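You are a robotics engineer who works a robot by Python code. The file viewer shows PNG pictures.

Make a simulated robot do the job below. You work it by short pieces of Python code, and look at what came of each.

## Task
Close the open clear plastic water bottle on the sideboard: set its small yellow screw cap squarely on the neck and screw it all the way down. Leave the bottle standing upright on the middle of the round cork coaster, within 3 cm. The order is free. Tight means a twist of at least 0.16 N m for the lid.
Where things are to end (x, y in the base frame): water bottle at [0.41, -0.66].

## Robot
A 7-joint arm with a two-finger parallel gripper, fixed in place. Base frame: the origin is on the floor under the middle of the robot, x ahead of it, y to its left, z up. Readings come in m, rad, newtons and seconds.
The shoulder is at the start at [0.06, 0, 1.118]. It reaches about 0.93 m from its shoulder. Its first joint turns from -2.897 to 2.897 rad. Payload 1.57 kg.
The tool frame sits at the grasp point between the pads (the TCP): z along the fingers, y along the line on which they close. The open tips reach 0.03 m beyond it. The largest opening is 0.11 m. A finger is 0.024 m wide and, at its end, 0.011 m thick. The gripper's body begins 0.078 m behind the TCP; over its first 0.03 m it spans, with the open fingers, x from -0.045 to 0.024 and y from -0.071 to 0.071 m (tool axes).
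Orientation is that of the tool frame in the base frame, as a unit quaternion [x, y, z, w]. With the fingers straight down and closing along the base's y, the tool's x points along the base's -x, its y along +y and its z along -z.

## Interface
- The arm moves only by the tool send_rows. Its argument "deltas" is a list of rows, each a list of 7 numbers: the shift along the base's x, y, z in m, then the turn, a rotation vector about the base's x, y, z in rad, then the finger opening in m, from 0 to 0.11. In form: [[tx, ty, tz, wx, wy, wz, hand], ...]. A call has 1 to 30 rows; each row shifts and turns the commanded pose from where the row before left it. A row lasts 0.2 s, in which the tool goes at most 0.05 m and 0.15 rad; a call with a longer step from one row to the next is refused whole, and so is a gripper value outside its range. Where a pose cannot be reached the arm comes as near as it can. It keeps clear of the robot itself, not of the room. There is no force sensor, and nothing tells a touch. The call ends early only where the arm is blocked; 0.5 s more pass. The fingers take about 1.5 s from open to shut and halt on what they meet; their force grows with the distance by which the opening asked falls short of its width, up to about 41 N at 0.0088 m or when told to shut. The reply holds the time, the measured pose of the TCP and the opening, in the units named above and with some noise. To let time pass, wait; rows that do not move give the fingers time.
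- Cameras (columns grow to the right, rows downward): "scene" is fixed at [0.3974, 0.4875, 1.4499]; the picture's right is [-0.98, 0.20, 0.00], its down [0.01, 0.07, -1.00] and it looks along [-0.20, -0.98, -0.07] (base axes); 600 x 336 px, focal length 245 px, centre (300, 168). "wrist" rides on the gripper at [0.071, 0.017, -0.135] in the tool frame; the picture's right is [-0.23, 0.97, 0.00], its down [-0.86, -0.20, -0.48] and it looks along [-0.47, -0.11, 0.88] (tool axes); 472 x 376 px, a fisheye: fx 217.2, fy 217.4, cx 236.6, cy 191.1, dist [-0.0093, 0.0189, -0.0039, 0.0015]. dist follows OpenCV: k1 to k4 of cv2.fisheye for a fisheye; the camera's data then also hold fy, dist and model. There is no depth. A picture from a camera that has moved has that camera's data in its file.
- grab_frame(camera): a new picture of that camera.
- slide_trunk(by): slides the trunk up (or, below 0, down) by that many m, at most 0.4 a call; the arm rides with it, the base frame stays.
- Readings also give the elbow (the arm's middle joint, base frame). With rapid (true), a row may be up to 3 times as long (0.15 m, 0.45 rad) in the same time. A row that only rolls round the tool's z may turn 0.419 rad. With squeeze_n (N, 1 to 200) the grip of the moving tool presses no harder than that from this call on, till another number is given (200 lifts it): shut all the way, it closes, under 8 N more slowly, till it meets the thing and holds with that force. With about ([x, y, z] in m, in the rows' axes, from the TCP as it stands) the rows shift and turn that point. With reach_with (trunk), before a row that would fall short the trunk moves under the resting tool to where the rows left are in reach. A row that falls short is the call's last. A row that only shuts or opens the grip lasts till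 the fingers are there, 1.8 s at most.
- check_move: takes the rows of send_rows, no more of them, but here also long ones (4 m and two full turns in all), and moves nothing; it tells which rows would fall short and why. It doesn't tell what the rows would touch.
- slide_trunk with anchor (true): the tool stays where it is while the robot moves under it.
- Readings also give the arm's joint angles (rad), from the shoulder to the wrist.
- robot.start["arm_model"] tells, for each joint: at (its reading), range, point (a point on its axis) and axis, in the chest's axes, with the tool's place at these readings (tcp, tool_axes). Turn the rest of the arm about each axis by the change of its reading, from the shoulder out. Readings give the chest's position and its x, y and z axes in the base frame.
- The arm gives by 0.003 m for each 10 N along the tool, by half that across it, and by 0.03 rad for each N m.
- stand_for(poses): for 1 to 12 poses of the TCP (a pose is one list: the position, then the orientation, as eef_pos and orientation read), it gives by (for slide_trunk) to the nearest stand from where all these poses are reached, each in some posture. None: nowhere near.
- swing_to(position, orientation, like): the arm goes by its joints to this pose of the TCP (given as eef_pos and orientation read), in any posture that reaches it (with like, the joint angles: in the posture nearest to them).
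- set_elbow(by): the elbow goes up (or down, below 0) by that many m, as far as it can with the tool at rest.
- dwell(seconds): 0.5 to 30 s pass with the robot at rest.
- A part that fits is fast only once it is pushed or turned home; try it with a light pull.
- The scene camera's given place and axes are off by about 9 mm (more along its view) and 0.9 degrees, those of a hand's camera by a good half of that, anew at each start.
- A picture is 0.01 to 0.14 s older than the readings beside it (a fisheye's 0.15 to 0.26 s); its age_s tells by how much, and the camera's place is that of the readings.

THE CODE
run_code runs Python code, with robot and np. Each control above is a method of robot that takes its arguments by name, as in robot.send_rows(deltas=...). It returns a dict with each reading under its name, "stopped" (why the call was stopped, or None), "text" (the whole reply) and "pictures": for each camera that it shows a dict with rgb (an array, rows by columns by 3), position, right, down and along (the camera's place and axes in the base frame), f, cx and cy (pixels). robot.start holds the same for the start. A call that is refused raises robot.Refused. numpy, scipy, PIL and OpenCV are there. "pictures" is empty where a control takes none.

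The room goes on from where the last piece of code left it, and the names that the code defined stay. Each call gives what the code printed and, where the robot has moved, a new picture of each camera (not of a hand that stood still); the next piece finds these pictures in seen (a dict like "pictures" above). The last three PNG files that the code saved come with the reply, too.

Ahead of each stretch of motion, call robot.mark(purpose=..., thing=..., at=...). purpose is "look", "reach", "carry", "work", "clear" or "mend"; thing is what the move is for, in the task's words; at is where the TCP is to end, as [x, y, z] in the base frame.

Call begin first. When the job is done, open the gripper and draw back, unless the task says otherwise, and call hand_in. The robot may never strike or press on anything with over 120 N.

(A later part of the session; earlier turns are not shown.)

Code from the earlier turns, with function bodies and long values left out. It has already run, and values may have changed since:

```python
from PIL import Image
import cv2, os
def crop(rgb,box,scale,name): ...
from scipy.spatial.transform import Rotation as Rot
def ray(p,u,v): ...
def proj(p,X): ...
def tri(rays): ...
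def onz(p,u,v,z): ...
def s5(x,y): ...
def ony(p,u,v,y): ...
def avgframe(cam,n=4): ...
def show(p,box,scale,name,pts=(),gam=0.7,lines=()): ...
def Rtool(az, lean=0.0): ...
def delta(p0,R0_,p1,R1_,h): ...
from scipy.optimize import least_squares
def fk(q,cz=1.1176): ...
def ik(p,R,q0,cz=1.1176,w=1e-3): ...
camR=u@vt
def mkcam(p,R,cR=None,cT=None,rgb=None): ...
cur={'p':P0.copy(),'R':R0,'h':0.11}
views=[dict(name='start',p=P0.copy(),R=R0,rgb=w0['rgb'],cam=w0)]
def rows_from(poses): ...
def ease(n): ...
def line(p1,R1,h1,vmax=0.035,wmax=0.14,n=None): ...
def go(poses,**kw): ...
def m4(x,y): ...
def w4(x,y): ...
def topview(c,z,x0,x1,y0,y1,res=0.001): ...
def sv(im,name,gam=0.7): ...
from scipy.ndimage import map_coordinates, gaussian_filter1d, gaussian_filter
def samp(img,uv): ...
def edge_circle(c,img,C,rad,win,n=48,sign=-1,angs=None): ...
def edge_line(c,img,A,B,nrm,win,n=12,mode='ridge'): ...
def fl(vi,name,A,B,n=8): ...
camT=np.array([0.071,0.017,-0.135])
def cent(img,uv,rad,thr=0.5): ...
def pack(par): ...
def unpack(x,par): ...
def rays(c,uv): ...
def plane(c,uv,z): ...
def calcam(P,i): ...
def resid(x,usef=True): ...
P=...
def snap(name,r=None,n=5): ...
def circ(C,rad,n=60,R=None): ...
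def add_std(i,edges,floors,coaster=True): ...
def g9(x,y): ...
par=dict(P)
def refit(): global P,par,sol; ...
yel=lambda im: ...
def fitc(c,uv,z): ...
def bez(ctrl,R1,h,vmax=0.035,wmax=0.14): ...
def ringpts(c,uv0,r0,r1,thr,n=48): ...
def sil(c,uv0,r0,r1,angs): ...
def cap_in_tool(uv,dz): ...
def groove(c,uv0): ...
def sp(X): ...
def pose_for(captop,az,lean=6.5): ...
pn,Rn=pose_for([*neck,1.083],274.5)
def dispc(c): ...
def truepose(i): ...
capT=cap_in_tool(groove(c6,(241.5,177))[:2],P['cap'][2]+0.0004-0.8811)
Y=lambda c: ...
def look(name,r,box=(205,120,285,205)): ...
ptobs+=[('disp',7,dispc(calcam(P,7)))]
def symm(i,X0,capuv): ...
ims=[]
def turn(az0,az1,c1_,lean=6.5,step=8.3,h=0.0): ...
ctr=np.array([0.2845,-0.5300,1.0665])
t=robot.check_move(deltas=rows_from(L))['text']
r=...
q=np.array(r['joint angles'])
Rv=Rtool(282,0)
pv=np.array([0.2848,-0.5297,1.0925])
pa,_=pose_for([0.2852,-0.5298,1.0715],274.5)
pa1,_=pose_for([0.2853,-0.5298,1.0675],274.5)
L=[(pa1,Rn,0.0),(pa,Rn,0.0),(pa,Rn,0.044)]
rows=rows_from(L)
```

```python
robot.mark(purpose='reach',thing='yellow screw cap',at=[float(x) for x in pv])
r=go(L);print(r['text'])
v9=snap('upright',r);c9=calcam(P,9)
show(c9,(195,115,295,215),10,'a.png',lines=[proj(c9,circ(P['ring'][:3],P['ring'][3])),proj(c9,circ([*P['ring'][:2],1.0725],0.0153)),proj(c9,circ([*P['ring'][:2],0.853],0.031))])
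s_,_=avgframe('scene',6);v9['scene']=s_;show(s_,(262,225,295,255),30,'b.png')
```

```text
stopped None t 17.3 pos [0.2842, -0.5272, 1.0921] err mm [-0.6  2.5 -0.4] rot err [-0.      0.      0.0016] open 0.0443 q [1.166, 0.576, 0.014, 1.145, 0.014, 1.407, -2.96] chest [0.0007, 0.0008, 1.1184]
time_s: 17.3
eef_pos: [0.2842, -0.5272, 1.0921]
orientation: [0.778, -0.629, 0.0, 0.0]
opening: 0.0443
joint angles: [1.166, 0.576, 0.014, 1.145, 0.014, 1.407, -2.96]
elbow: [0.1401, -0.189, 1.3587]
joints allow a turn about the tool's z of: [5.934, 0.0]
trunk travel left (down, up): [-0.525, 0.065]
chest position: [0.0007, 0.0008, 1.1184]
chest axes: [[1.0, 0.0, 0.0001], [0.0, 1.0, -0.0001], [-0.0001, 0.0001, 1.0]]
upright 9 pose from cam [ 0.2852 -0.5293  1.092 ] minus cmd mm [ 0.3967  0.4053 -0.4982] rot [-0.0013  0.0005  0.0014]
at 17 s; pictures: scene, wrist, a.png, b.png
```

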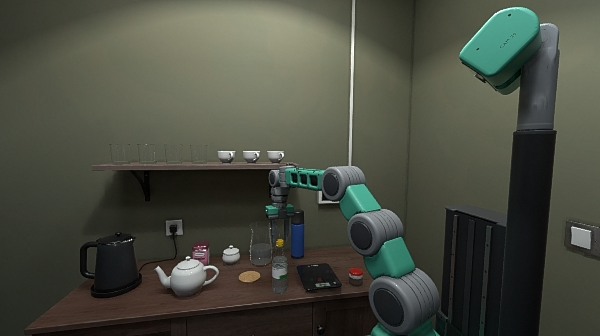

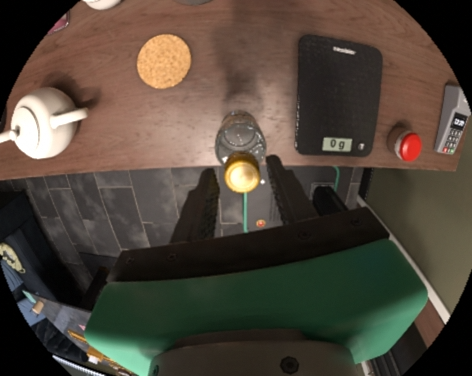

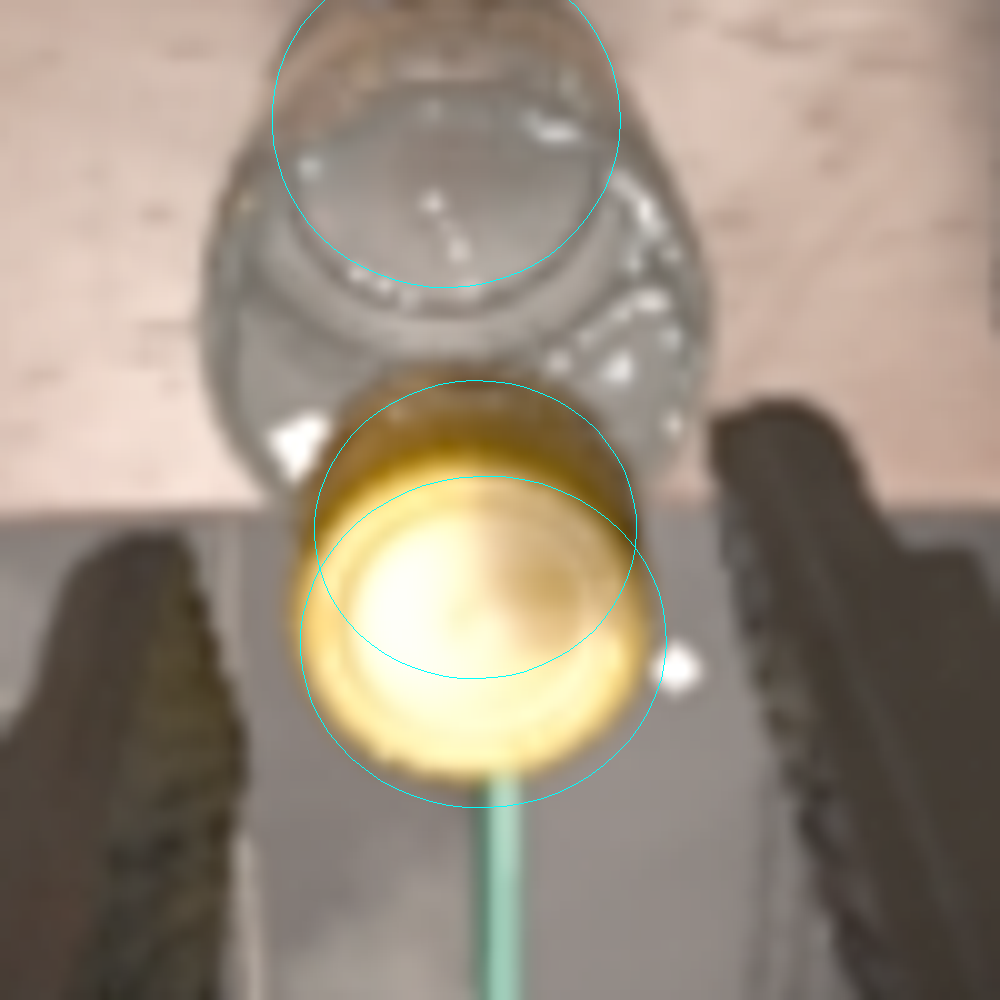

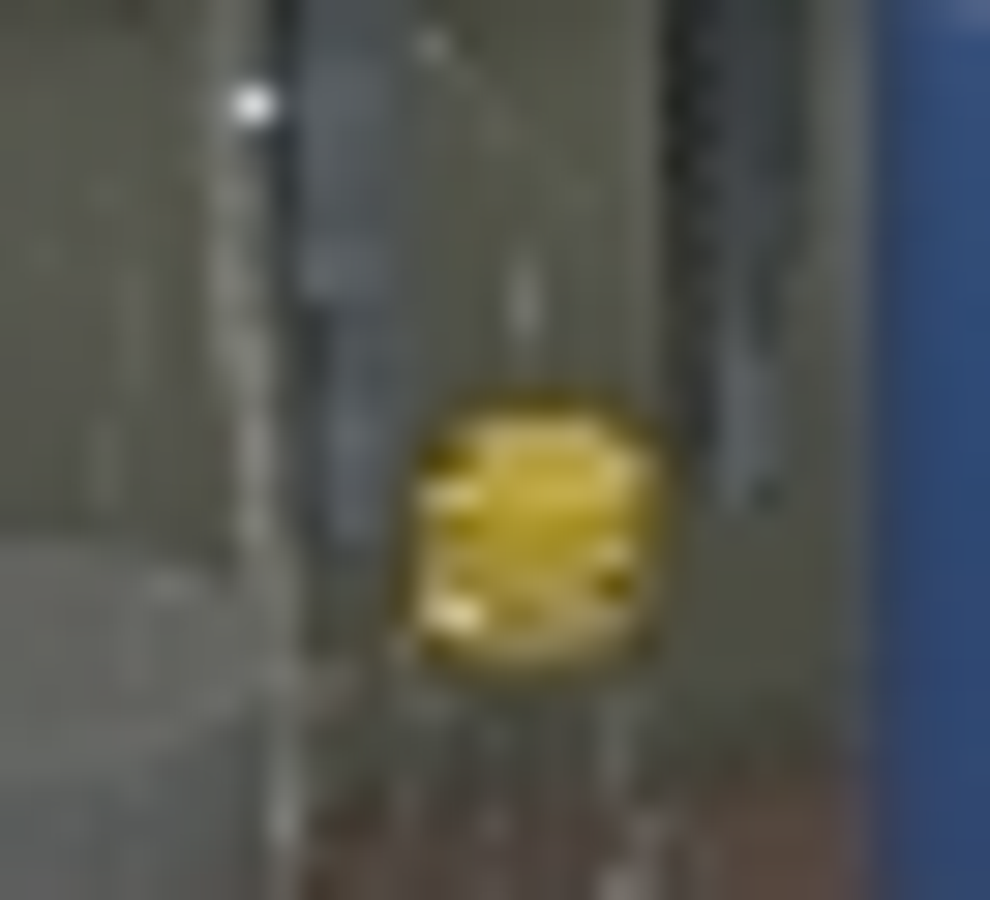

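```python
add_std(9,[(0.39,0.85,14),(-0.2,0.05,6)],[('x2',-0.1,0.2,5),('x3',-0.1,0.3,7)])
ptobs+=[('disp',9,dispc(calcam(P,9)))]
par['v9']=np.zeros(6);refit()
c9=calcam(P,9);p9,R9=truepose(9);print(p9,(p9-cur['p'])*1000)
ut=edge_circle(c9,c9['rgb'][...,1],onz(c9,241.7,176.4,1.068),0.0148,0.003,n=60)
for z in(1.064,1.066,1.068,1.070,1.072):print(z,fitc(c9,ut,z))
show(c9,(215,142,270,200),16,'a.png',pts=ut,lines=[proj(c9,circ(P['ring'][:3],P['ring'][3])),proj(c9,circ([*P['ring'][:2],1.067],0.0153)),proj(c9,circ([*P['ring'][:2],1.055],0.0153))],gam=1.0)
im,a,b,ex=symm(9,c9['position']+0.18*rays(c9,np.array([[241.7,176.4]]))[0],None);im[:,len(a)//2]=[0,255,255];sv(im,'b.png',0.8)
```

```text
rms 0.7276389118138029
dr [-0.0041 -0.0002 -0.    ] [0.0015 0.0016 0.0025]
dt [ 0.0048 -0.0041 -0.0086] [0.0009 0.0004 0.002 ]
coaster [ 0.4127 -0.6561  0.8537  0.0499] [0.0006 0.0009 0.0019 0.0003]
cap [ 0.5496 -0.5174  0.8599  0.0148] [0.0006 0.0008 0.0019 0.0004]
edge [-0.4528 -0.0036] [0.0008 0.0025]
fw [0.011 0.001] [0.0003 0.0005]
v0 [-0.0001  0.0001 -0.0002  0.0028  0.0018  0.0025] [0.0007 0.0007 0.0007 0.0023 0.0019 0.0018]
v1 [ 0.0002  0.0001 -0.0005 -0.0013  0.001  -0.0013] [0.0006 0.0005 0.0006 0.0014 0.0012 0.001 ]
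v2 [ 0.0001 -0.0009  0.0012  0.001   0.0006 -0.0011] [0.0005 0.0005 0.0008 0.0013 0.0011 0.001 ]
v3 [ 0.0004  0.0001  0.0011 -0.0001 -0.0003 -0.0006] [0.0005 0.0005 0.0008 0.0012 0.0011 0.001 ]
ring [ 0.2844 -0.5286  1.0472  0.0151] [0.0005 0.0008 0.0026 0.0004]
v5 [-0.0004  0.0003  0.0001  0.0015 -0.0022  0.001 ] [0.0005 0.0006 0.0005 0.0018 0.0011 0.0009]
v6 [ 0.0001 -0.0002 -0.0003  0.0001 -0.      0.0004] [0.0005 0.0005 0.0006 0.0013 0.0009 0.0009]
v7 [ 0.0002 -0.0002  0.0001  0.0001 -0.001   0.0001] [0.0005 0.0005 0.0005 0.0013 0.001  0.0009]
v9 [-0.0007  0.0003 -0.0006  0.0004  0.0013  0.0003] [0.0005 0.0005 0.0006 0.0014 0.0011 0.0009]
[ 0.2845 -0.529   1.0914] [-0.2664  0.7436 -1.0825]
1.064 [ 0.2845 -0.5266  0.0145]
1.066 [ 0.2845 -0.5275  0.0143]
1.068 [ 0.2846 -0.5285  0.0141]
1.07 [ 0.2846 -0.5294  0.014 ]
1.072 [ 0.2847 -0.5303  0.0138]
at 17 s; pictures: a.png, b.png
```

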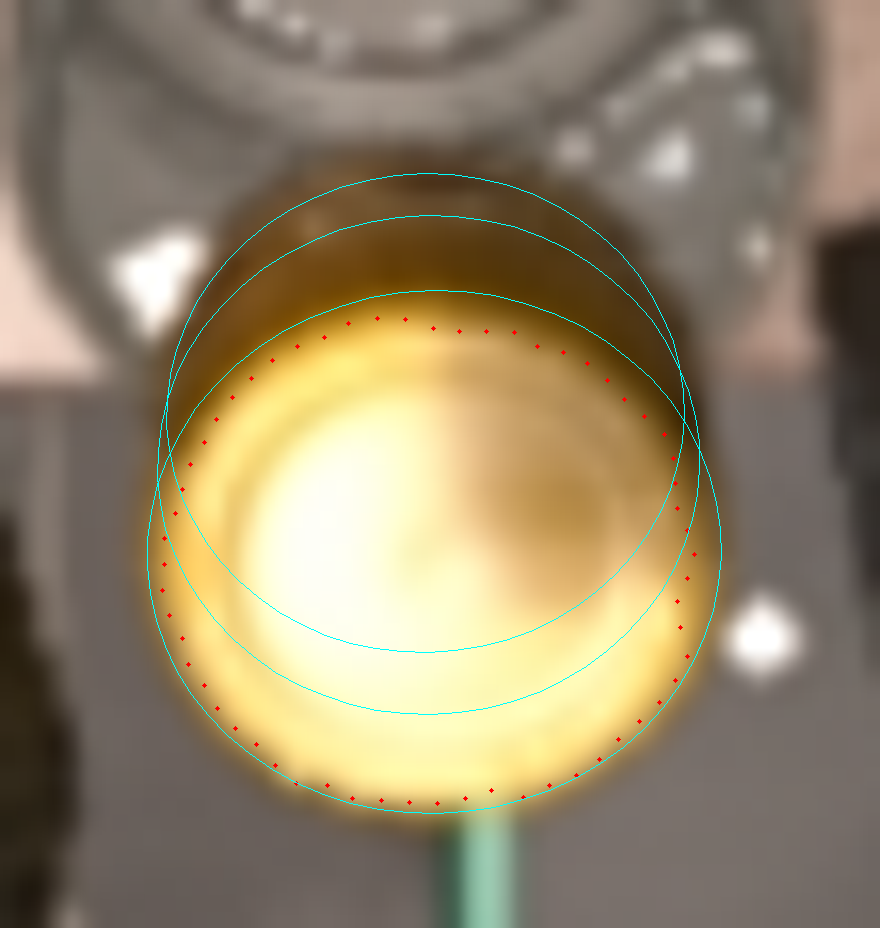

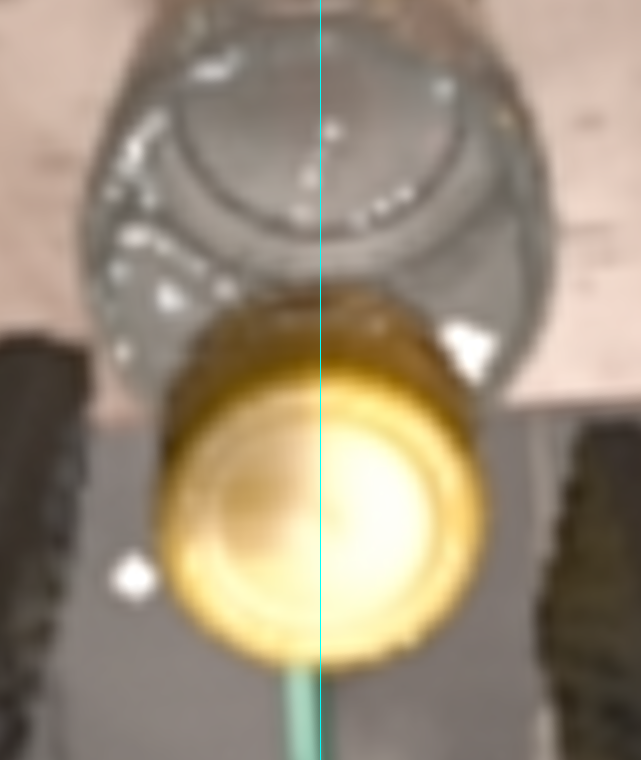

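```python
pgz=cur['p']+[0,0.0002,-0.0032]
L=[(pgz,Rv,0.040),(pgz,Rv,0.040),(pgz,Rv,0.0)]
L+=[(pgz+[0,0,-z],Rv,0.0) for z in(0.003,0.006,0.008)]
pp=pgz+[0,0,-0.008];az=282
steps=[8,14]+[17]*13+[16,11]
print(sum(steps))
for s_ in steps:
    az-=s_;L.append((pp,Rtool(az,0),0.0))
t=robot.check_move(deltas=rows_from(L))['text'];print(len(L),t)
if t.startswith('every'):
    robot.mark(purpose='work',thing='yellow screw cap',at=[0.2845,-0.5287,1.085])
    r=go(L);print(r['text'])
    v10=snap('turn270',r);c10=calcam(P,10)
    show(c10,(195,100,295,215),9,'a.png',lines=[proj(c10,circ(P['ring'][:3],P['ring'][3])),proj(c10,circ([*P['ring'][:2],0.853],0.031))])
    s_,_=avgframe('scene',6);v10['scene']=s_;show(s_,(255,220,305,300),12,'b.png')
```

```text
270
23 every row is in reach
stopped None t 22.8 pos [0.2836, -0.5259, 1.0854] err mm [-1.2  3.6  4.1] rot err [0.0139 0.0015 0.001 ] open 0.0303 q [1.175, 0.56, 0.066, 1.117, -0.017, 1.412, 1.773] chest [0.0003, 0.0012, 1.1185]
time_s: 22.8
eef_pos: [0.2836, -0.5259, 1.0854]
orientation: [0.994, 0.105, 0.0, -0.007]
opening: 0.0303
joint angles: [1.175, 0.56, 0.066, 1.117, -0.017, 1.412, 1.773]
elbow: [0.1377, -0.1893, 1.3581]
joints allow a turn about the tool's z of: [1.222, -4.712]
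trunk travel left (down, up): [-0.525, 0.065]
chest position: [0.0003, 0.0012, 1.1185]
chest axes: [[1.0, 0.0, 0.0005], [0.0, 1.0, -0.0005], [-0.0005, 0.0005, 1.0]]
turn270 10 pose from cam [ 0.2825 -0.5278  1.0866] minus cmd mm [-2.2854  1.6677  5.2995] rot [0.0113 0.0037 0.0016]
at 23 s; pictures: scene, wrist, a.png, b.png
```

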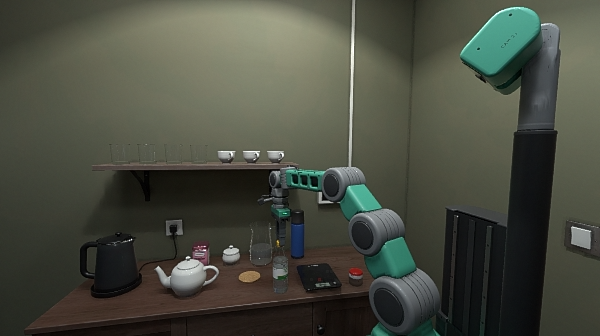

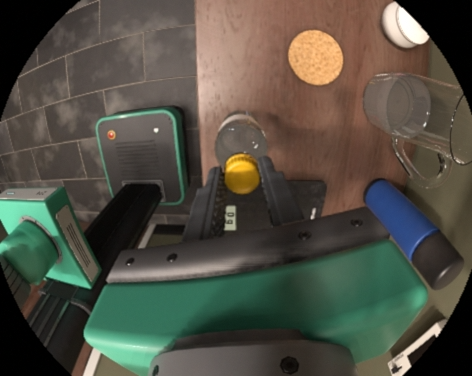

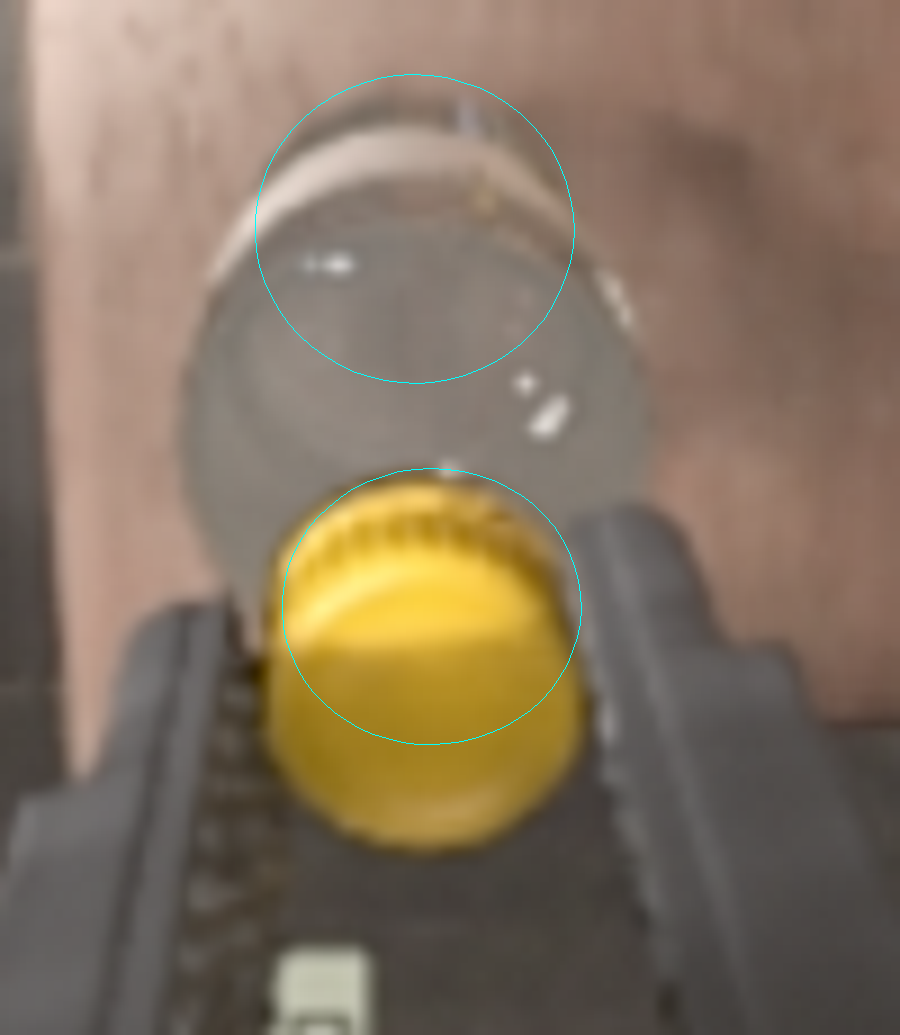

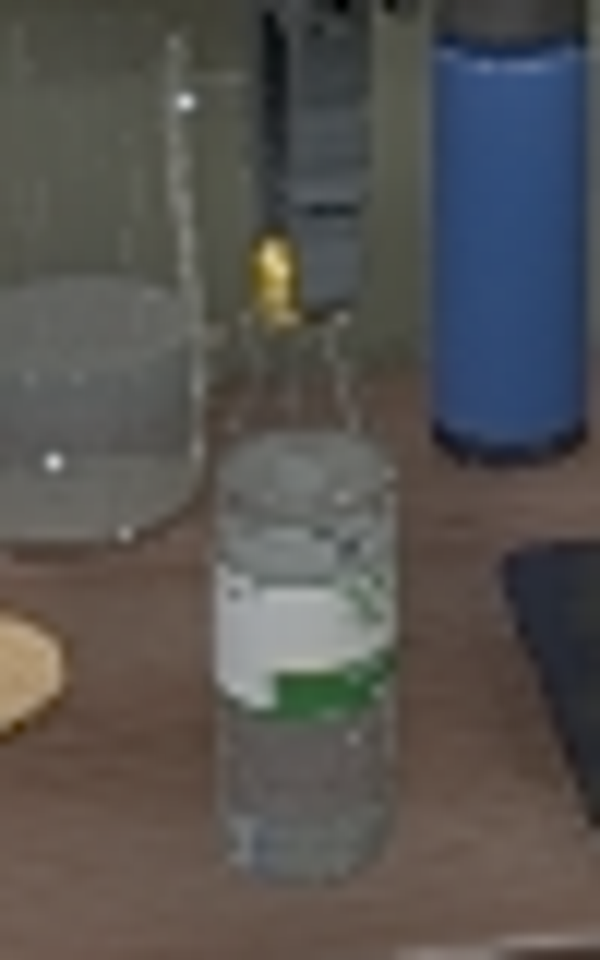

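```python
pq=cur['p']+[-0.0015,0.001,-0.0072]
R12=cur['R']
L=[(cur['p']+(pq-cur['p'])*e,R12,0.0) for e in(0.4,0.8,1.0)]
az=12
for s_ in(6,10,11,11,11,10,7):
    az-=s_;L.append((pq,Rtool(az,0),0.0))
t=robot.check_move(deltas=rows_from(L))['text'];print(len(L),t,az)
if t.startswith('every'):
    r=go(L);print(r['text'])
    v11=snap('turn336',r);c11=calcam(P,11)
    show(c11,(195,100,295,215),9,'a.png',lines=[proj(c11,circ(P['ring'][:3],P['ring'][3])),proj(c11,circ([*P['ring'][:2],0.853],0.031))])
    s_,_=avgframe('scene',6);v11['scene']=s_
    ims=[cv2.resize((255*(v['scene']['rgb'][230:298,264:296]/255)**0.7).astype(np.uint8),None,fx=13,fy=13,interpolation=cv2.INTER_CUBIC) for v in(v9,v10,v11)]
    Image.fromarray(np.hstack(ims)).save('b.png')
```

```text
10 every row is in reach -54
stopped None t 25.2 pos [0.2834, -0.5263, 1.085] err mm [ 0.1  2.2 10.9] rot err [-0.0009 -0.0063  0.0071] open 0.0303 q [1.178, 0.541, 0.084, 1.124, -0.035, 1.389, 2.93] chest [0.0001, 0.0015, 1.1169]
time_s: 25.2
eef_pos: [0.2834, -0.5263, 1.085]
orientation: [0.893, -0.451, 0.003, -0.001]
opening: 0.0303
joint angles: [1.178, 0.541, 0.084, 1.124, -0.035, 1.389, 2.93]
elbow: [0.1389, -0.1865, 1.3557]
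joints allow a turn about the tool's z of: [0.0, -5.934]
trunk travel left (down, up): [-0.525, 0.065]
chest position: [0.0001, 0.0015, 1.1169]
chest axes: [[1.0, 0.0, 0.0006], [0.0, 1.0, -0.0013], [-0.0006, 0.0013, 1.0]]
turn336 11 pose from cam [ 0.2832 -0.5274  1.0868] minus cmd mm [-0.0763  1.1416 12.7338] rot [-0.0001 -0.0057  0.0099]
at 25 s; pictures: scene, wrist, a.png, b.png
```

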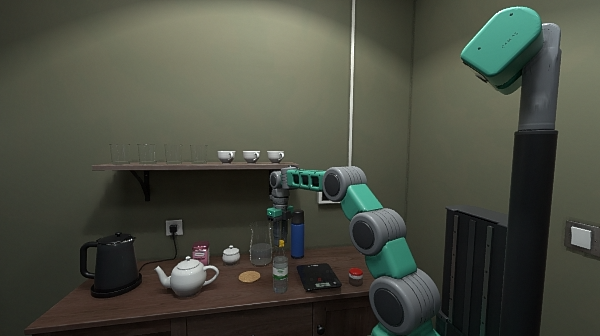

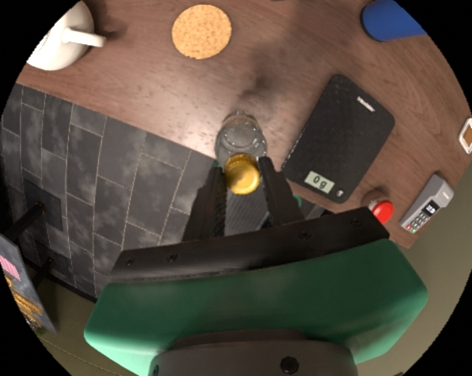

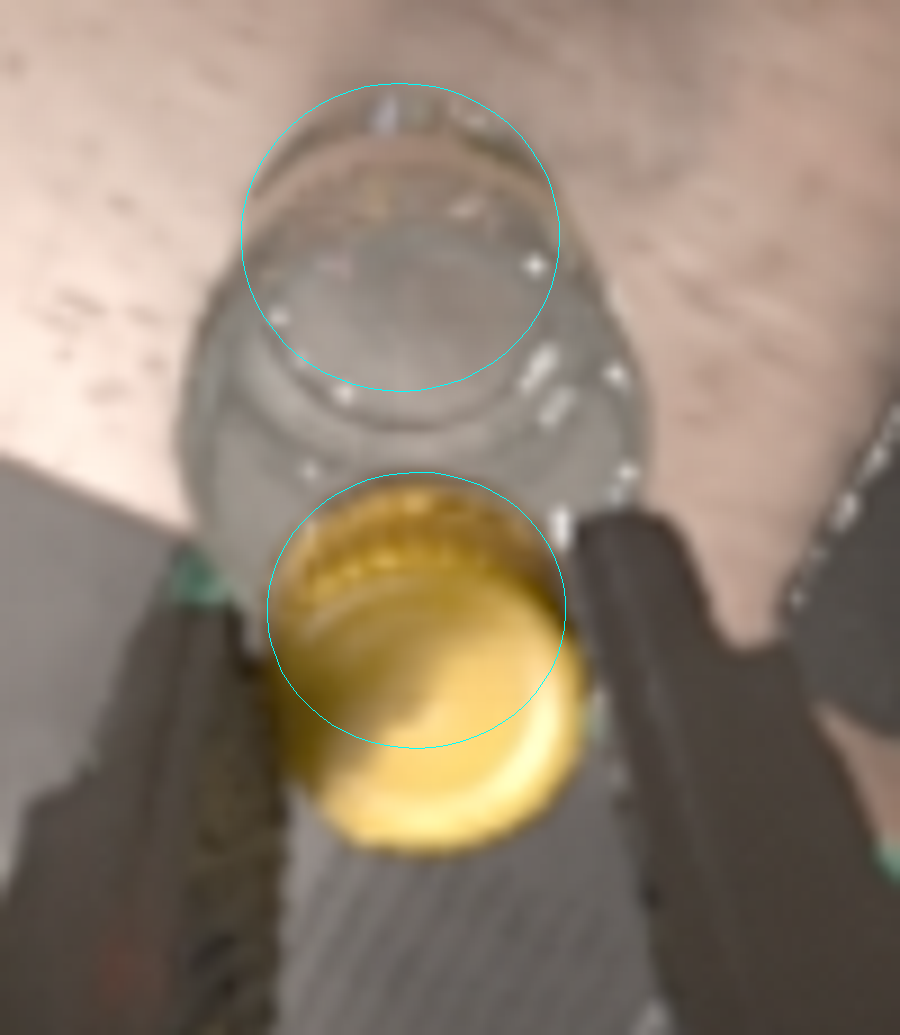

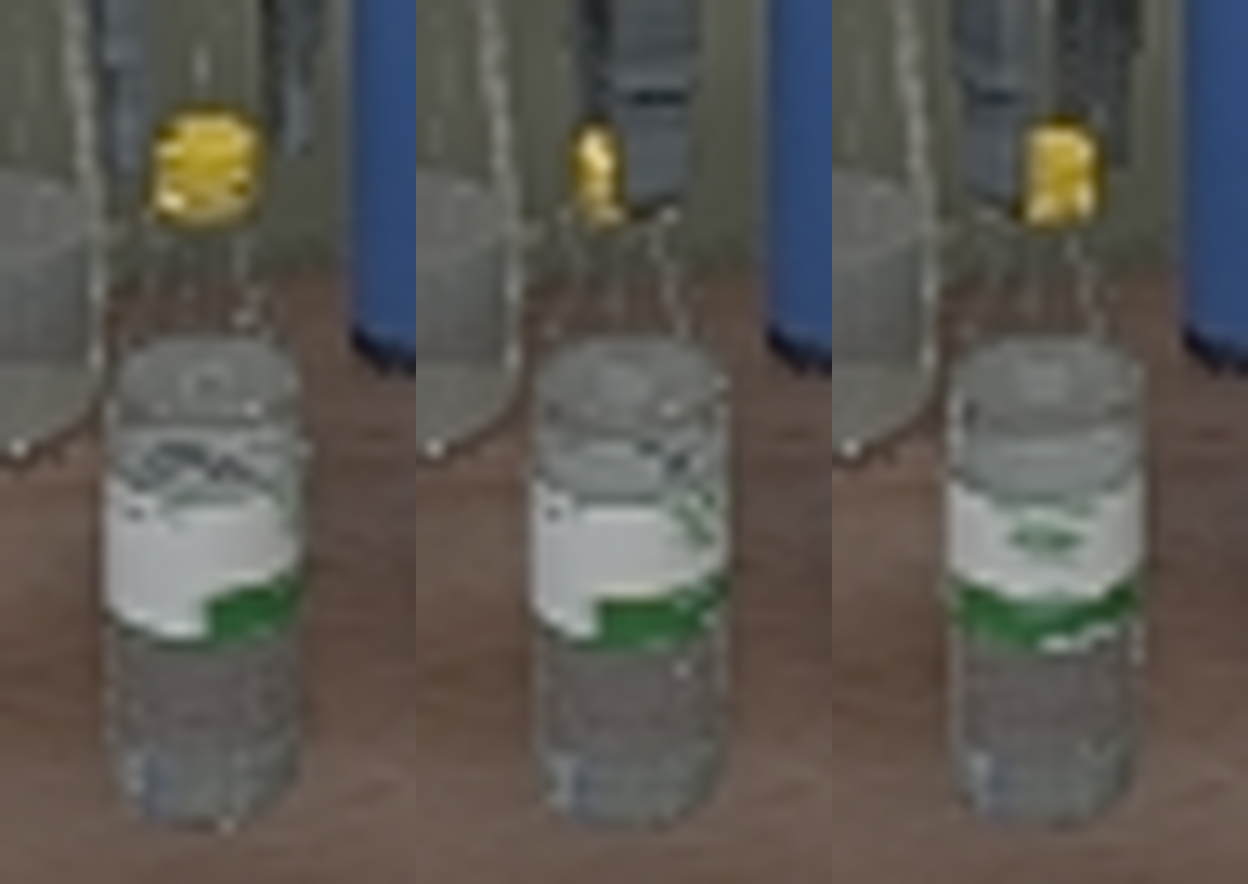

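```python
R54=cur['R'];pq=cur['p'].copy()
robot.mark(purpose='clear',thing='yellow screw cap',at=[float(x) for x in pq+[0,0,0.012]])
L=[(pq+[0,0,z],R54,0.0) for z in(0.004,0.008,0.011)]+[(pq+[0,0,0.011],R54,0.05)]
r=go(L);print(r['text'])
v12=snap('released',r);c12=calcam(P,12)
show(c12,(195,100,295,215),9,'a.png',lines=[proj(c12,circ(P['ring'][:3],P['ring'][3])),proj(c12,circ([*P['ring'][:2],0.853],0.031))])
s_,_=avgframe('scene',6);v12['scene']=s_
ims=[cv2.resize((255*(v['scene']['rgb'][230:298,264:296]/255)**0.7).astype(np.uint8),None,fx=13,fy=13,interpolation=cv2.INTER_CUBIC) for v in(v9,v11,v12)]
Image.fromarray(np.hstack(ims)).save('b.png')
# image-based rotation between the loaded and the released view
def relpose(i,j,mask):
    ca,cb=calcam(P,i),calcam(P,j)
    ga=gaussian_filter(ca['rgb'].mean(2),0.8);gb=gaussian_filter(cb['rgb'].mean(2),0.8)
    hp=lambda g:(g-gaussian_filter(g,5))/(gaussian_filter(g,5)+10)
    ga,gb=hp(ga),hp(gb)
    y,x=np.nonzero(mask);uv=np.c_[x,y].astype(float)[::3]
    X,_=plane(ca,uv,0.852);fl_=X[:,1]>-0.452
    X[fl_]=plane(ca,uv[fl_],0.0)[0];ok=abs(plane(ca,uv,0.852)[0][:,1]+0.452)>0.015;X=X[ok];uv=uv[ok]
    a=samp(ga,uv);pj,Rj=truepose(j)
    cR=Rot.from_rotvec(P['dr']).as_matrix()@camR;cT=camT+P['dt']
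    f=lambda e:map_coordinates(gb,proj(mkcam(pj+e[:3],Rot.from_rotvec(e[3:])*Rj,cR,cT),X)[:,::-1].T,order=1)-a
    s=least_squares(f,np.zeros(6),loss='soft_l1',f_scale=0.02,x_scale=0.001,diff_step=None)
    return pj+s.x[:3],Rot.from_rotvec(s.x[3:])*Rj
m=np.zeros((376,472),bool);m[15:235,30:165]=1;m[15:105,165:400]=1;m[105:195,290:365]=1;m[:90,:110]=0;m[:50,350:]=0;m[190:,:50]=0
m&=np.hypot(*(np.mgrid[:376,:472]-np.array([191,236])[:,None,None]))<225
pb,Rb_=relpose(11,12,m);pa_,Ra_=truepose(11)
print('move on release mm',(pb-pa_)*1000,'turn',(Rb_*Ra_.inv()).as_rotvec())
```

```text
stopped None t 26.5 pos [0.283, -0.5277, 1.0843] err mm [-0.3  0.8 -0.8] rot err [ 0.0045 -0.      0.0044] open 0.0505 q [1.173, 0.545, 0.084, 1.121, -0.012, 1.398, 2.92] chest [-0.0, -0.0017, 1.119]
time_s: 26.5
eef_pos: [0.283, -0.5277, 1.0843]
orientation: [0.892, -0.452, -0.001, -0.002]
opening: 0.0505
joint angles: [1.173, 0.545, 0.084, 1.121, -0.012, 1.398, 2.92]
elbow: [0.1394, -0.1886, 1.3572]
joints allow a turn about the tool's z of: [0.0, -5.934]
trunk travel left (down, up): [-0.525, 0.065]
chest position: [-0.0, -0.0017, 1.119]
chest axes: [[1.0, -0.0001, 0.0], [0.0001, 1.0, 0.0001], [0.0, -0.0001, 1.0]]
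released 12 pose from cam [ 0.2833 -0.5279  1.0852] minus cmd mm [-0.0114  0.5502  0.0797] rot [0.0053 0.0007 0.0034]
move on release mm [ 0.4105 -0.8297 -1.1398] turn [ 0.0051  0.0047 -0.0309]
at 27 s; pictures: scene, wrist, a.png, b.png
```

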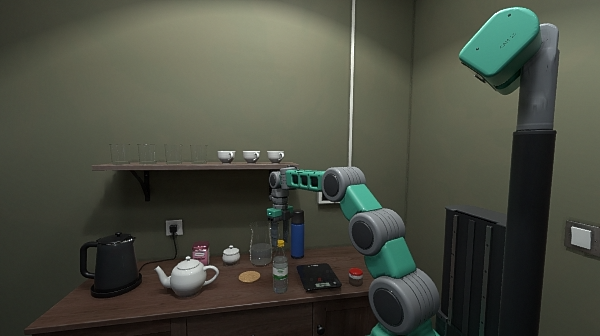

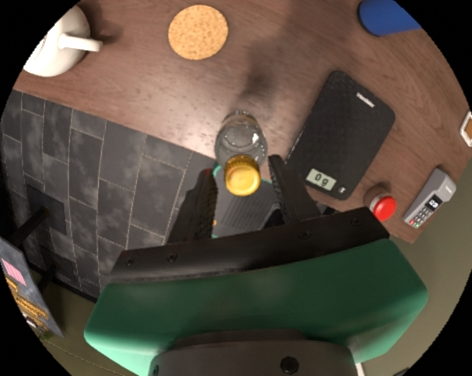

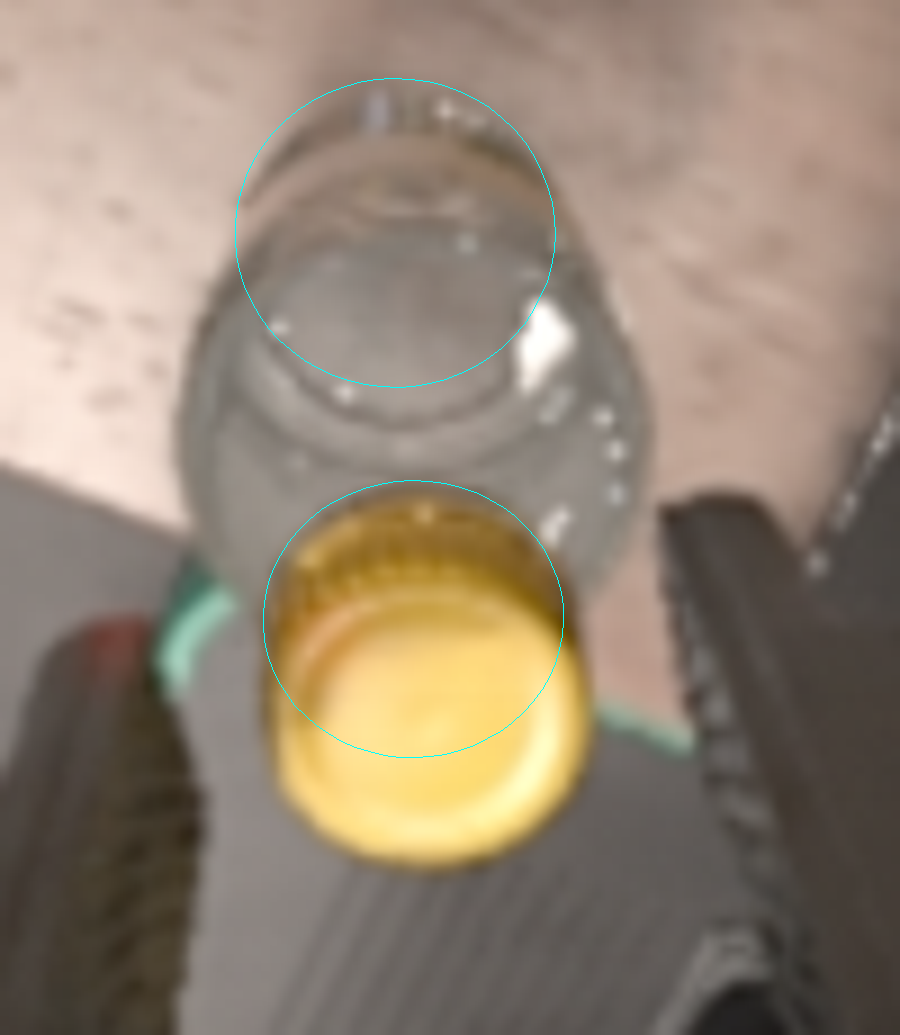

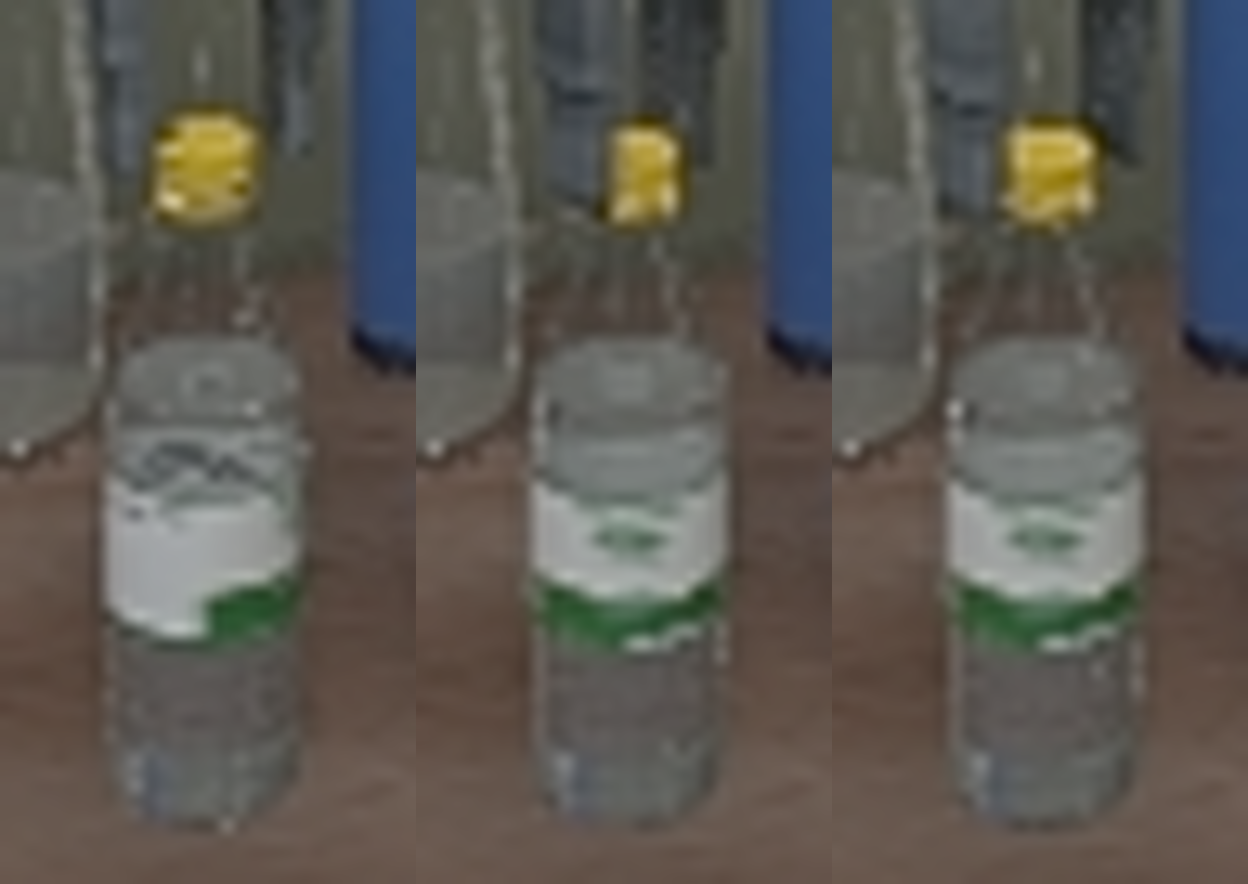

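```python
def true_by_lines(i):
    # fit this view's pose from the coaster outline, the table edge and floor joints
    cR=Rot.from_rotvec(P['dr']).as_matrix()@camR;cT=camT+P['dt'];v=views[i];e=np.zeros(6)
    gm=np.ones((376,472),bool)
    y,x=np.mgrid[:376,:472];gm&=y<(250-(x-123)*0.145-8);gm&=~((x>165)&(x<325)&(y>105));gm&=np.hypot(x-236,y-191)<228;gm&=y>4
    okf=lambda uv:np.array([0<=a<472 and 0<=b<376 and gm[int(b),int(a)] for a,b in uv])
    for it,win in enumerate((3,1.5,1)):
        c=mkcam(v['p']+e[:3],Rot.from_rotvec(e[3:])*v['R'],cR,cT,v['rgb']);im=c['rgb'][...,0];zt=P['coaster'][2]-0.005
        uc=edge_circle(c,im,P['coaster'][:3],P['coaster'][3],0.004*win);uc=uc[okf(uc)]
        ue=edge_line(c,im,[0.33,P['edge'][0],zt],[0.8,P['edge'][0],zt],[0,1,0],0.005*win,24,'down');ue=ue[okf(ue)]
        ue2=edge_line(c,im,[-0.15,P['edge'][0],zt],[0.05,P['edge'][0],zt],[0,1,0],0.005*win,8,'down');ue=np.vstack([ue,ue2[okf(ue2)]])
        uf={}
        for nm in('x1','x2','x3'):
            u=edge_line(c,im,[P[nm][0],-0.1,0],[P[nm][0],0.35,0],[1,0,0],0.015*win,12);uf[nm]=u[okf(u)]
        def f(e):
            c=mkcam(v['p']+e[:3],Rot.from_rotvec(e[3:])*v['R'],cR,cT);R_=[]
            X,s=plane(c,uc,P['coaster'][2]);R_.append((np.hypot(*(X[:,:2]-P['coaster'][:2]).T)-P['coaster'][3])*217/s/0.5)
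            X,s=plane(c,ue,zt);R_.append((X[:,1]-P['edge'][0]-P['edge'][1]*(X[:,0]-0.5))*217/s/0.4)
            for nm,u in uf.items():
                if len(u):X,s=plane(c,u,0);R_.append((X[:,0]-P[nm][0]+P['fyaw'][0]*X[:,1])*217/s/0.4)
            return np.concatenate(R_+[e[:3]/0.001,e[3:5]/0.003,e[5:]/0.05])
        s=least_squares(f,e,loss='soft_l1',x_scale=0.001);e=s.x
    return e,np.sqrt(np.mean(s.fun**2))
for i in(6,8,9,10,11,12):print(i,views[i]['name'],*true_by_lines(i),'age',views[i]['cam']['age_s'])
```

```text
6 above [-0.      0.0001 -0.0003 -0.0013 -0.0002  0.0004] 0.3832465819559053 age 0.191
8 seat [ 0.0001  0.0003 -0.0005 -0.0008  0.0014 -0.0002] 0.3702077610995925 age 0.169
9 upright [-0.0008  0.0006 -0.0003 -0.0006  0.0013  0.0002] 0.49936406005795436 age 0.197
10 turn270 [0.0004 0.0005 0.0007 0.0093 0.     0.0055] 0.6118831762945264 age 0.184
11 turn336 [-0.0008  0.0009 -0.0002  0.0016 -0.0012  0.0214] 0.6363629814491295 age 0.178
12 released [-0.0003  0.0009  0.0004  0.0006 -0.0025 -0.0032] 0.6452154052078669 age 0.175
at 27 s; pictures: none, as the robot has not moved
```

```python
e12,_=true_by_lines(12)
cR=Rot.from_rotvec(P['dr']).as_matrix()@camR;cT=camT+P['dt']
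c12=mkcam(v12['p']+e12[:3],Rot.from_rotvec(e12[3:])*v12['R'],cR,cT,v12['rgb'])
ut=edge_circle(c12,c12['rgb'][...,1],onz(c12,242.3,180,1.065),0.0148,0.003,n=60)
for z in(1.063,1.065,1.067):print(z,fitc(c12,ut,z))
capc=np.array([*fitc(c12,ut,1.065)[:2],1.0585])
gT=np.array([0,0,0.0225]);LEAN=33
def carry_pose(cc,az,lean=LEAN):
    R=Rtool(az,-lean);return np.array(cc)-R.apply(gT),R
p0=cur['p'].copy();cc0=p0+cur['R'].apply(gT)
cc1=capc-[0,0.001,0]
L=[];az=-54
for s_ in(10,18,21,21,21,18,13):
    az+=s_;L.append((p0,Rtool(az,0),0.058))
print(az)
az0=az;n=8;wa=np.array([7.5,7.2,6.6,6,5.6,5,4.2,2.9]);wl=np.array([2,4,5,5.4,5.4,5.2,4,2.0]);wa=np.cumsum(wa)/wa.sum();wl=np.cumsum(wl)/wl.sum()
axl=np.array([np.cos(np.radians(113+90)),np.sin(np.radians(113+90)),0])
for a_,l_ in zip(wa,wl):
    R=Rot.from_rotvec(axl*np.radians(LEAN)*l_)*Rtool(az0+(113-az0)*a_,0)
    L.append((cc0+(cc1-cc0)*l_-R.apply(gT),R,0.058 if l_<0.6 else 0.048))
print((L[-1][1]*Rtool(113,-LEAN).inv()).magnitude(),[round(np.linalg.norm(x[3:6]),3) for x in rows_from(L)])
pc,Rc=carry_pose([0.4127,-0.6571,1.085],118);pd_,_=carry_pose([0.4127,-0.6571,1.062],118)
ext=[(L[-1][0]+[0,0,0.028],L[-1][1],0.0),(pc,Rc,0.0),(pd_,Rc,0.0)]
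print(robot.check_move(deltas=rows_from(L+ext))['text'])
q=np.array([1.17,0.5,0.1,1.1,0,0.8,0])
for p_,R_,_ in [L[-1]]+ext: q,e=ik(p_,R_,q);print(q,e)
```

```text
1.063 [ 0.2815 -0.5244  0.0146]
1.065 [ 0.2819 -0.5253  0.0145]
1.067 [ 0.2823 -0.5262  0.0143]
68
1.1857187100668868e-16 [np.float64(0.175), np.float64(0.314), np.float64(0.367), np.float64(0.367), np.float64(0.367), np.float64(0.314), np.float64(0.227), np.float64(0.135), np.float64(0.144), np.float64(0.144), np.float64(0.141), np.float64(0.136), np.float64(0.126), np.float64(0.101), np.float64(0.061)]
every row is in reach
[ 1.1753  0.0117  0.2621  1.7636 -0.0038  0.5283 -0.003 ] 7.66106614860657e-06
[ 1.1754 -0.0027  0.2325  1.7374 -0.004   0.5985 -0.0027] 6.627647522671068e-07
[1.0784 0.6828 0.044  1.007  0.0029 0.8317 0.001 ] 1.4676980584184103e-05
[1.0785 0.6812 0.0682 1.0389 0.0028 0.7774 0.0012] 8.75436461614346e-07
at 27 s; pictures: scene, wrist
```

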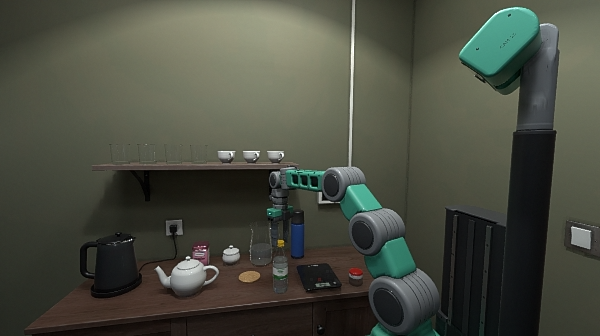

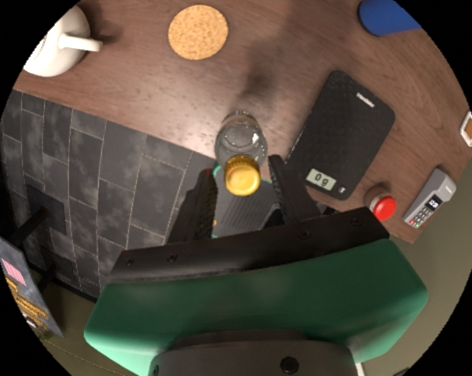

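```python
robot.mark(purpose='reach',thing='water bottle',at=[float(x) for x in L[-1][0]])
r=go(L);print(r['text'])
v13=snap('leaned',r);c13=calcam(P,13)
show(c13,(195,120,295,220),10,'a.png',lines=[proj(c13,circ([*capc[:2],z],0.0153)) for z in(1.064,1.052)])
show(c13,(150,20,330,220),5,'b.png',lines=[proj(c13,circ([*capc[:2],0.85],0.03)),proj(c13,circ(P['coaster'][:3],0.05))])
```

```text
stopped None t 30.0 pos [0.2786, -0.5124, 1.0768] err mm [ 1.4678  2.6263 -0.5701] rot err [0.0005 0.0019 0.0004] open 0.0484 q [1.171, -0.016, 0.314, 1.747, 0.0, 0.52, -0.003] chest [-0.0013, -0.0003, 1.1226]
time_s: 30.0
eef_pos: [0.2786, -0.5124, 1.0768]
orientation: [0.529, 0.8, -0.157, 0.236]
opening: 0.0484
joint angles: [1.171, -0.016, 0.314, 1.747, 0.0, 0.52, -0.003]
elbow: [0.0892, -0.0726, 1.416]
joints allow a turn about the tool's z of: [2.967, -2.967]
trunk travel left (down, up): [-0.525, 0.065]
chest position: [-0.0013, -0.0003, 1.1226]
chest axes: [[1.0, 0.0, -0.0001], [0.0, 1.0, 0.0002], [0.0001, -0.0002, 1.0]]
leaned 13 pose from cam [ 0.2763 -0.5128  1.0772] minus cmd mm [-0.8541  2.2231 -0.1908] rot [-0.002   0.0006  0.0022]
at 30 s; pictures: scene, wrist, a.png, b.png
```

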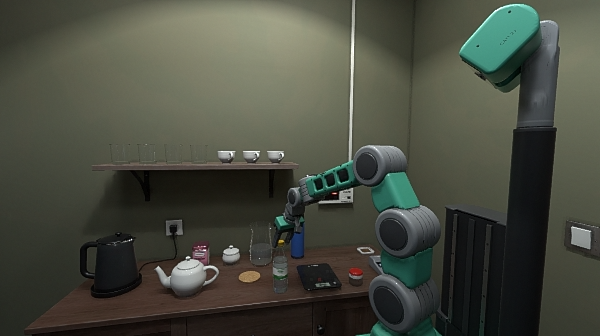

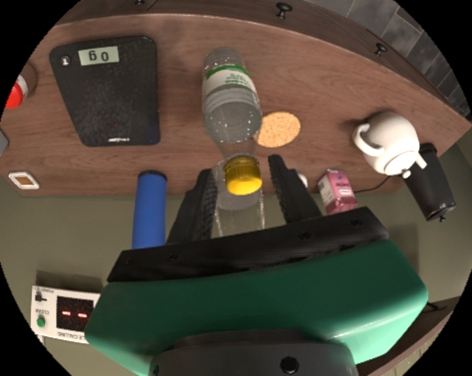

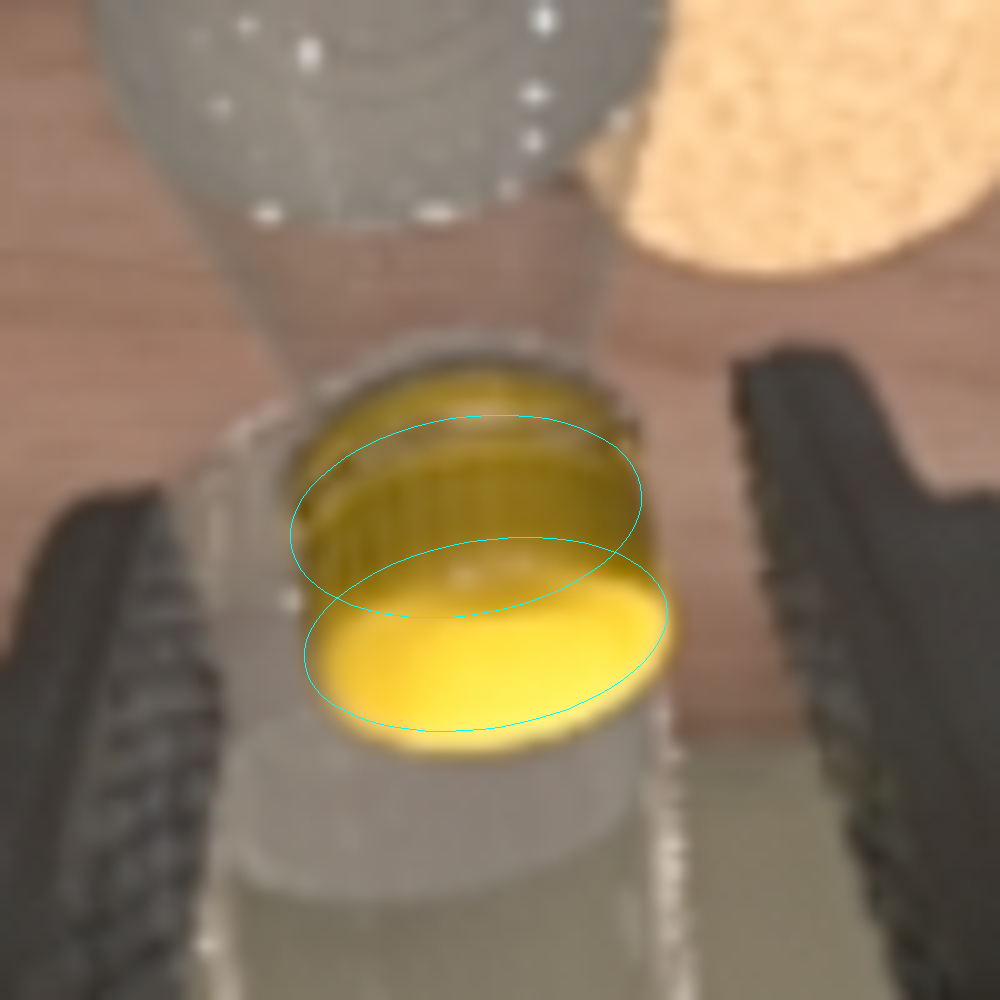

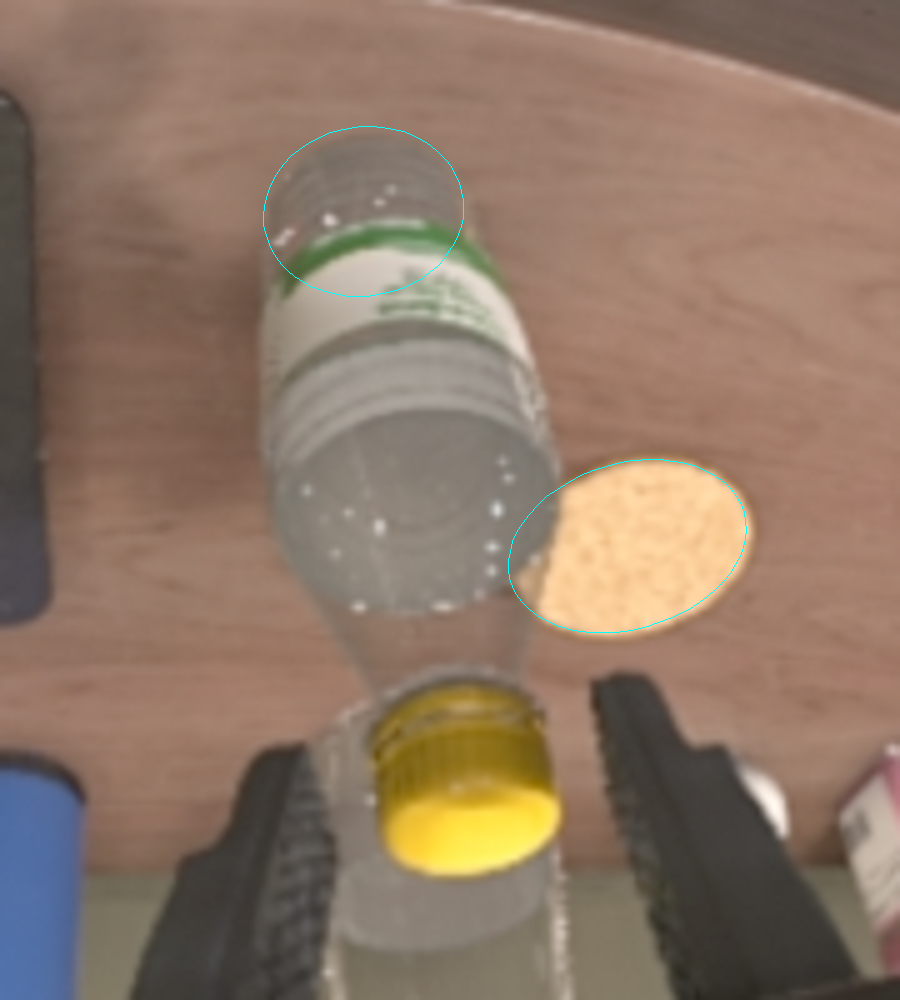

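```python
c13b,_=avgframe('wrist',12);v13['rgb']=c13b['rgb'];c13=calcam(P,13)
ut13=edge_circle(c13,c13['rgb'][...,1]-c13['rgb'][...,2],onz(c13,243.8,185.8,1.066),0.0145,0.004,n=60)
X,_=tri([ray(c13,243.8,185.7),ray(c12,*proj(c12,[*fitc(c12,ut,1.065)[:2],1.065])[0])]);print('cap top',X,_)
# unroll the cap's side
zs=np.arange(1.070,1.036,-0.0001);aa=np.radians(113+np.arange(-75,75,0.25))
A,Z=np.meshgrid(aa,zs);W=np.c_[X[0]+0.0153*np.cos(A.ravel()),X[1]+0.0153*np.sin(A.ravel()),Z.ravel()]
uv=proj(c13,W).reshape(*A.shape,2).astype(np.float32)
im=cv2.remap(c13['rgb'].astype(np.float32),uv[...,0],uv[...,1],cv2.INTER_CUBIC)
im=cv2.resize(im,None,fx=2,fy=2)*1.5
for z in np.arange(1.04,1.0701,0.005): im[min(int(round((1.070-z)/0.00005)),im.shape[0]-1),:40]=[0,255,255]
sv(im,'a.png',0.8)
show(c13,(220,148,268,200),20,'b.png',gam=0.7)
mid=im[:,400:800].mean(1)/1.5
for k in range(60,600,12):print(round(1.070-k*0.00005,4),mid[k].round())
```

```text
cap top [ 0.2822 -0.5257  1.0659] [np.float64(0.00010356855291417658), np.float64(0.00010356855291421614)]
1.067 [176. 129.  32.]
1.0664 [166. 121.  31.]
1.0658 [154. 112.  27.]
1.0652 [143. 103.  22.]
1.0646 [134.  97.  17.]
1.064 [127.  91.  13.]
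1.0634 [121.  87.  11.]
1.0628 [116.  83.  10.]
1.0622 [113.  81.  10.]
1.0616 [112.  81.  10.]
1.061 [112.  81.  11.]
1.0604 [112.  81.  11.]
1.0598 [112.  81.  12.]
1.0592 [112.  81.  12.]
1.0586 [112.  81.  12.]
1.058 [111.  80.  11.]
1.0574 [110.  79.   9.]
1.0568 [112.  80.   9.]
1.0562 [118.  86.  13.]
1.0556 [125.  92.  20.]
1.055 [128.  95.  26.]
1.0544 [125.  94.  31.]
1.0538 [119.  90.  34.]
1.0532 [118.  89.  39.]
1.0526 [121.  92.  43.]
1.052 [128.  98.  45.]
1.0514 [135. 103.  43.]
1.0508 [137. 104.  37.]
1.0502 [134. 100.  28.]
1.0496 [127.  94.  23.]
1.049 [121.  90.  24.]
1.0484 [113.  85.  29.]
1.0478 [102.  78.  33.]
1.0472 [88. 69. 36.]
1.0466 [78. 62. 39.]
1.046 [78. 63. 48.]
1.0454 [87. 74. 61.]
1.0448 [101.  86.  76.]
1.0442 [112.  96.  85.]
1.0436 [117.  98.  87.]
1.043 [117.  96.  84.]
1.0424 [115.  90.  77.]
1.0418 [111.  84.  70.]
1.0412 [110.  81.  66.]
1.0406 [110.  80.  64.]
at 30 s; pictures: a.png, b.png
```

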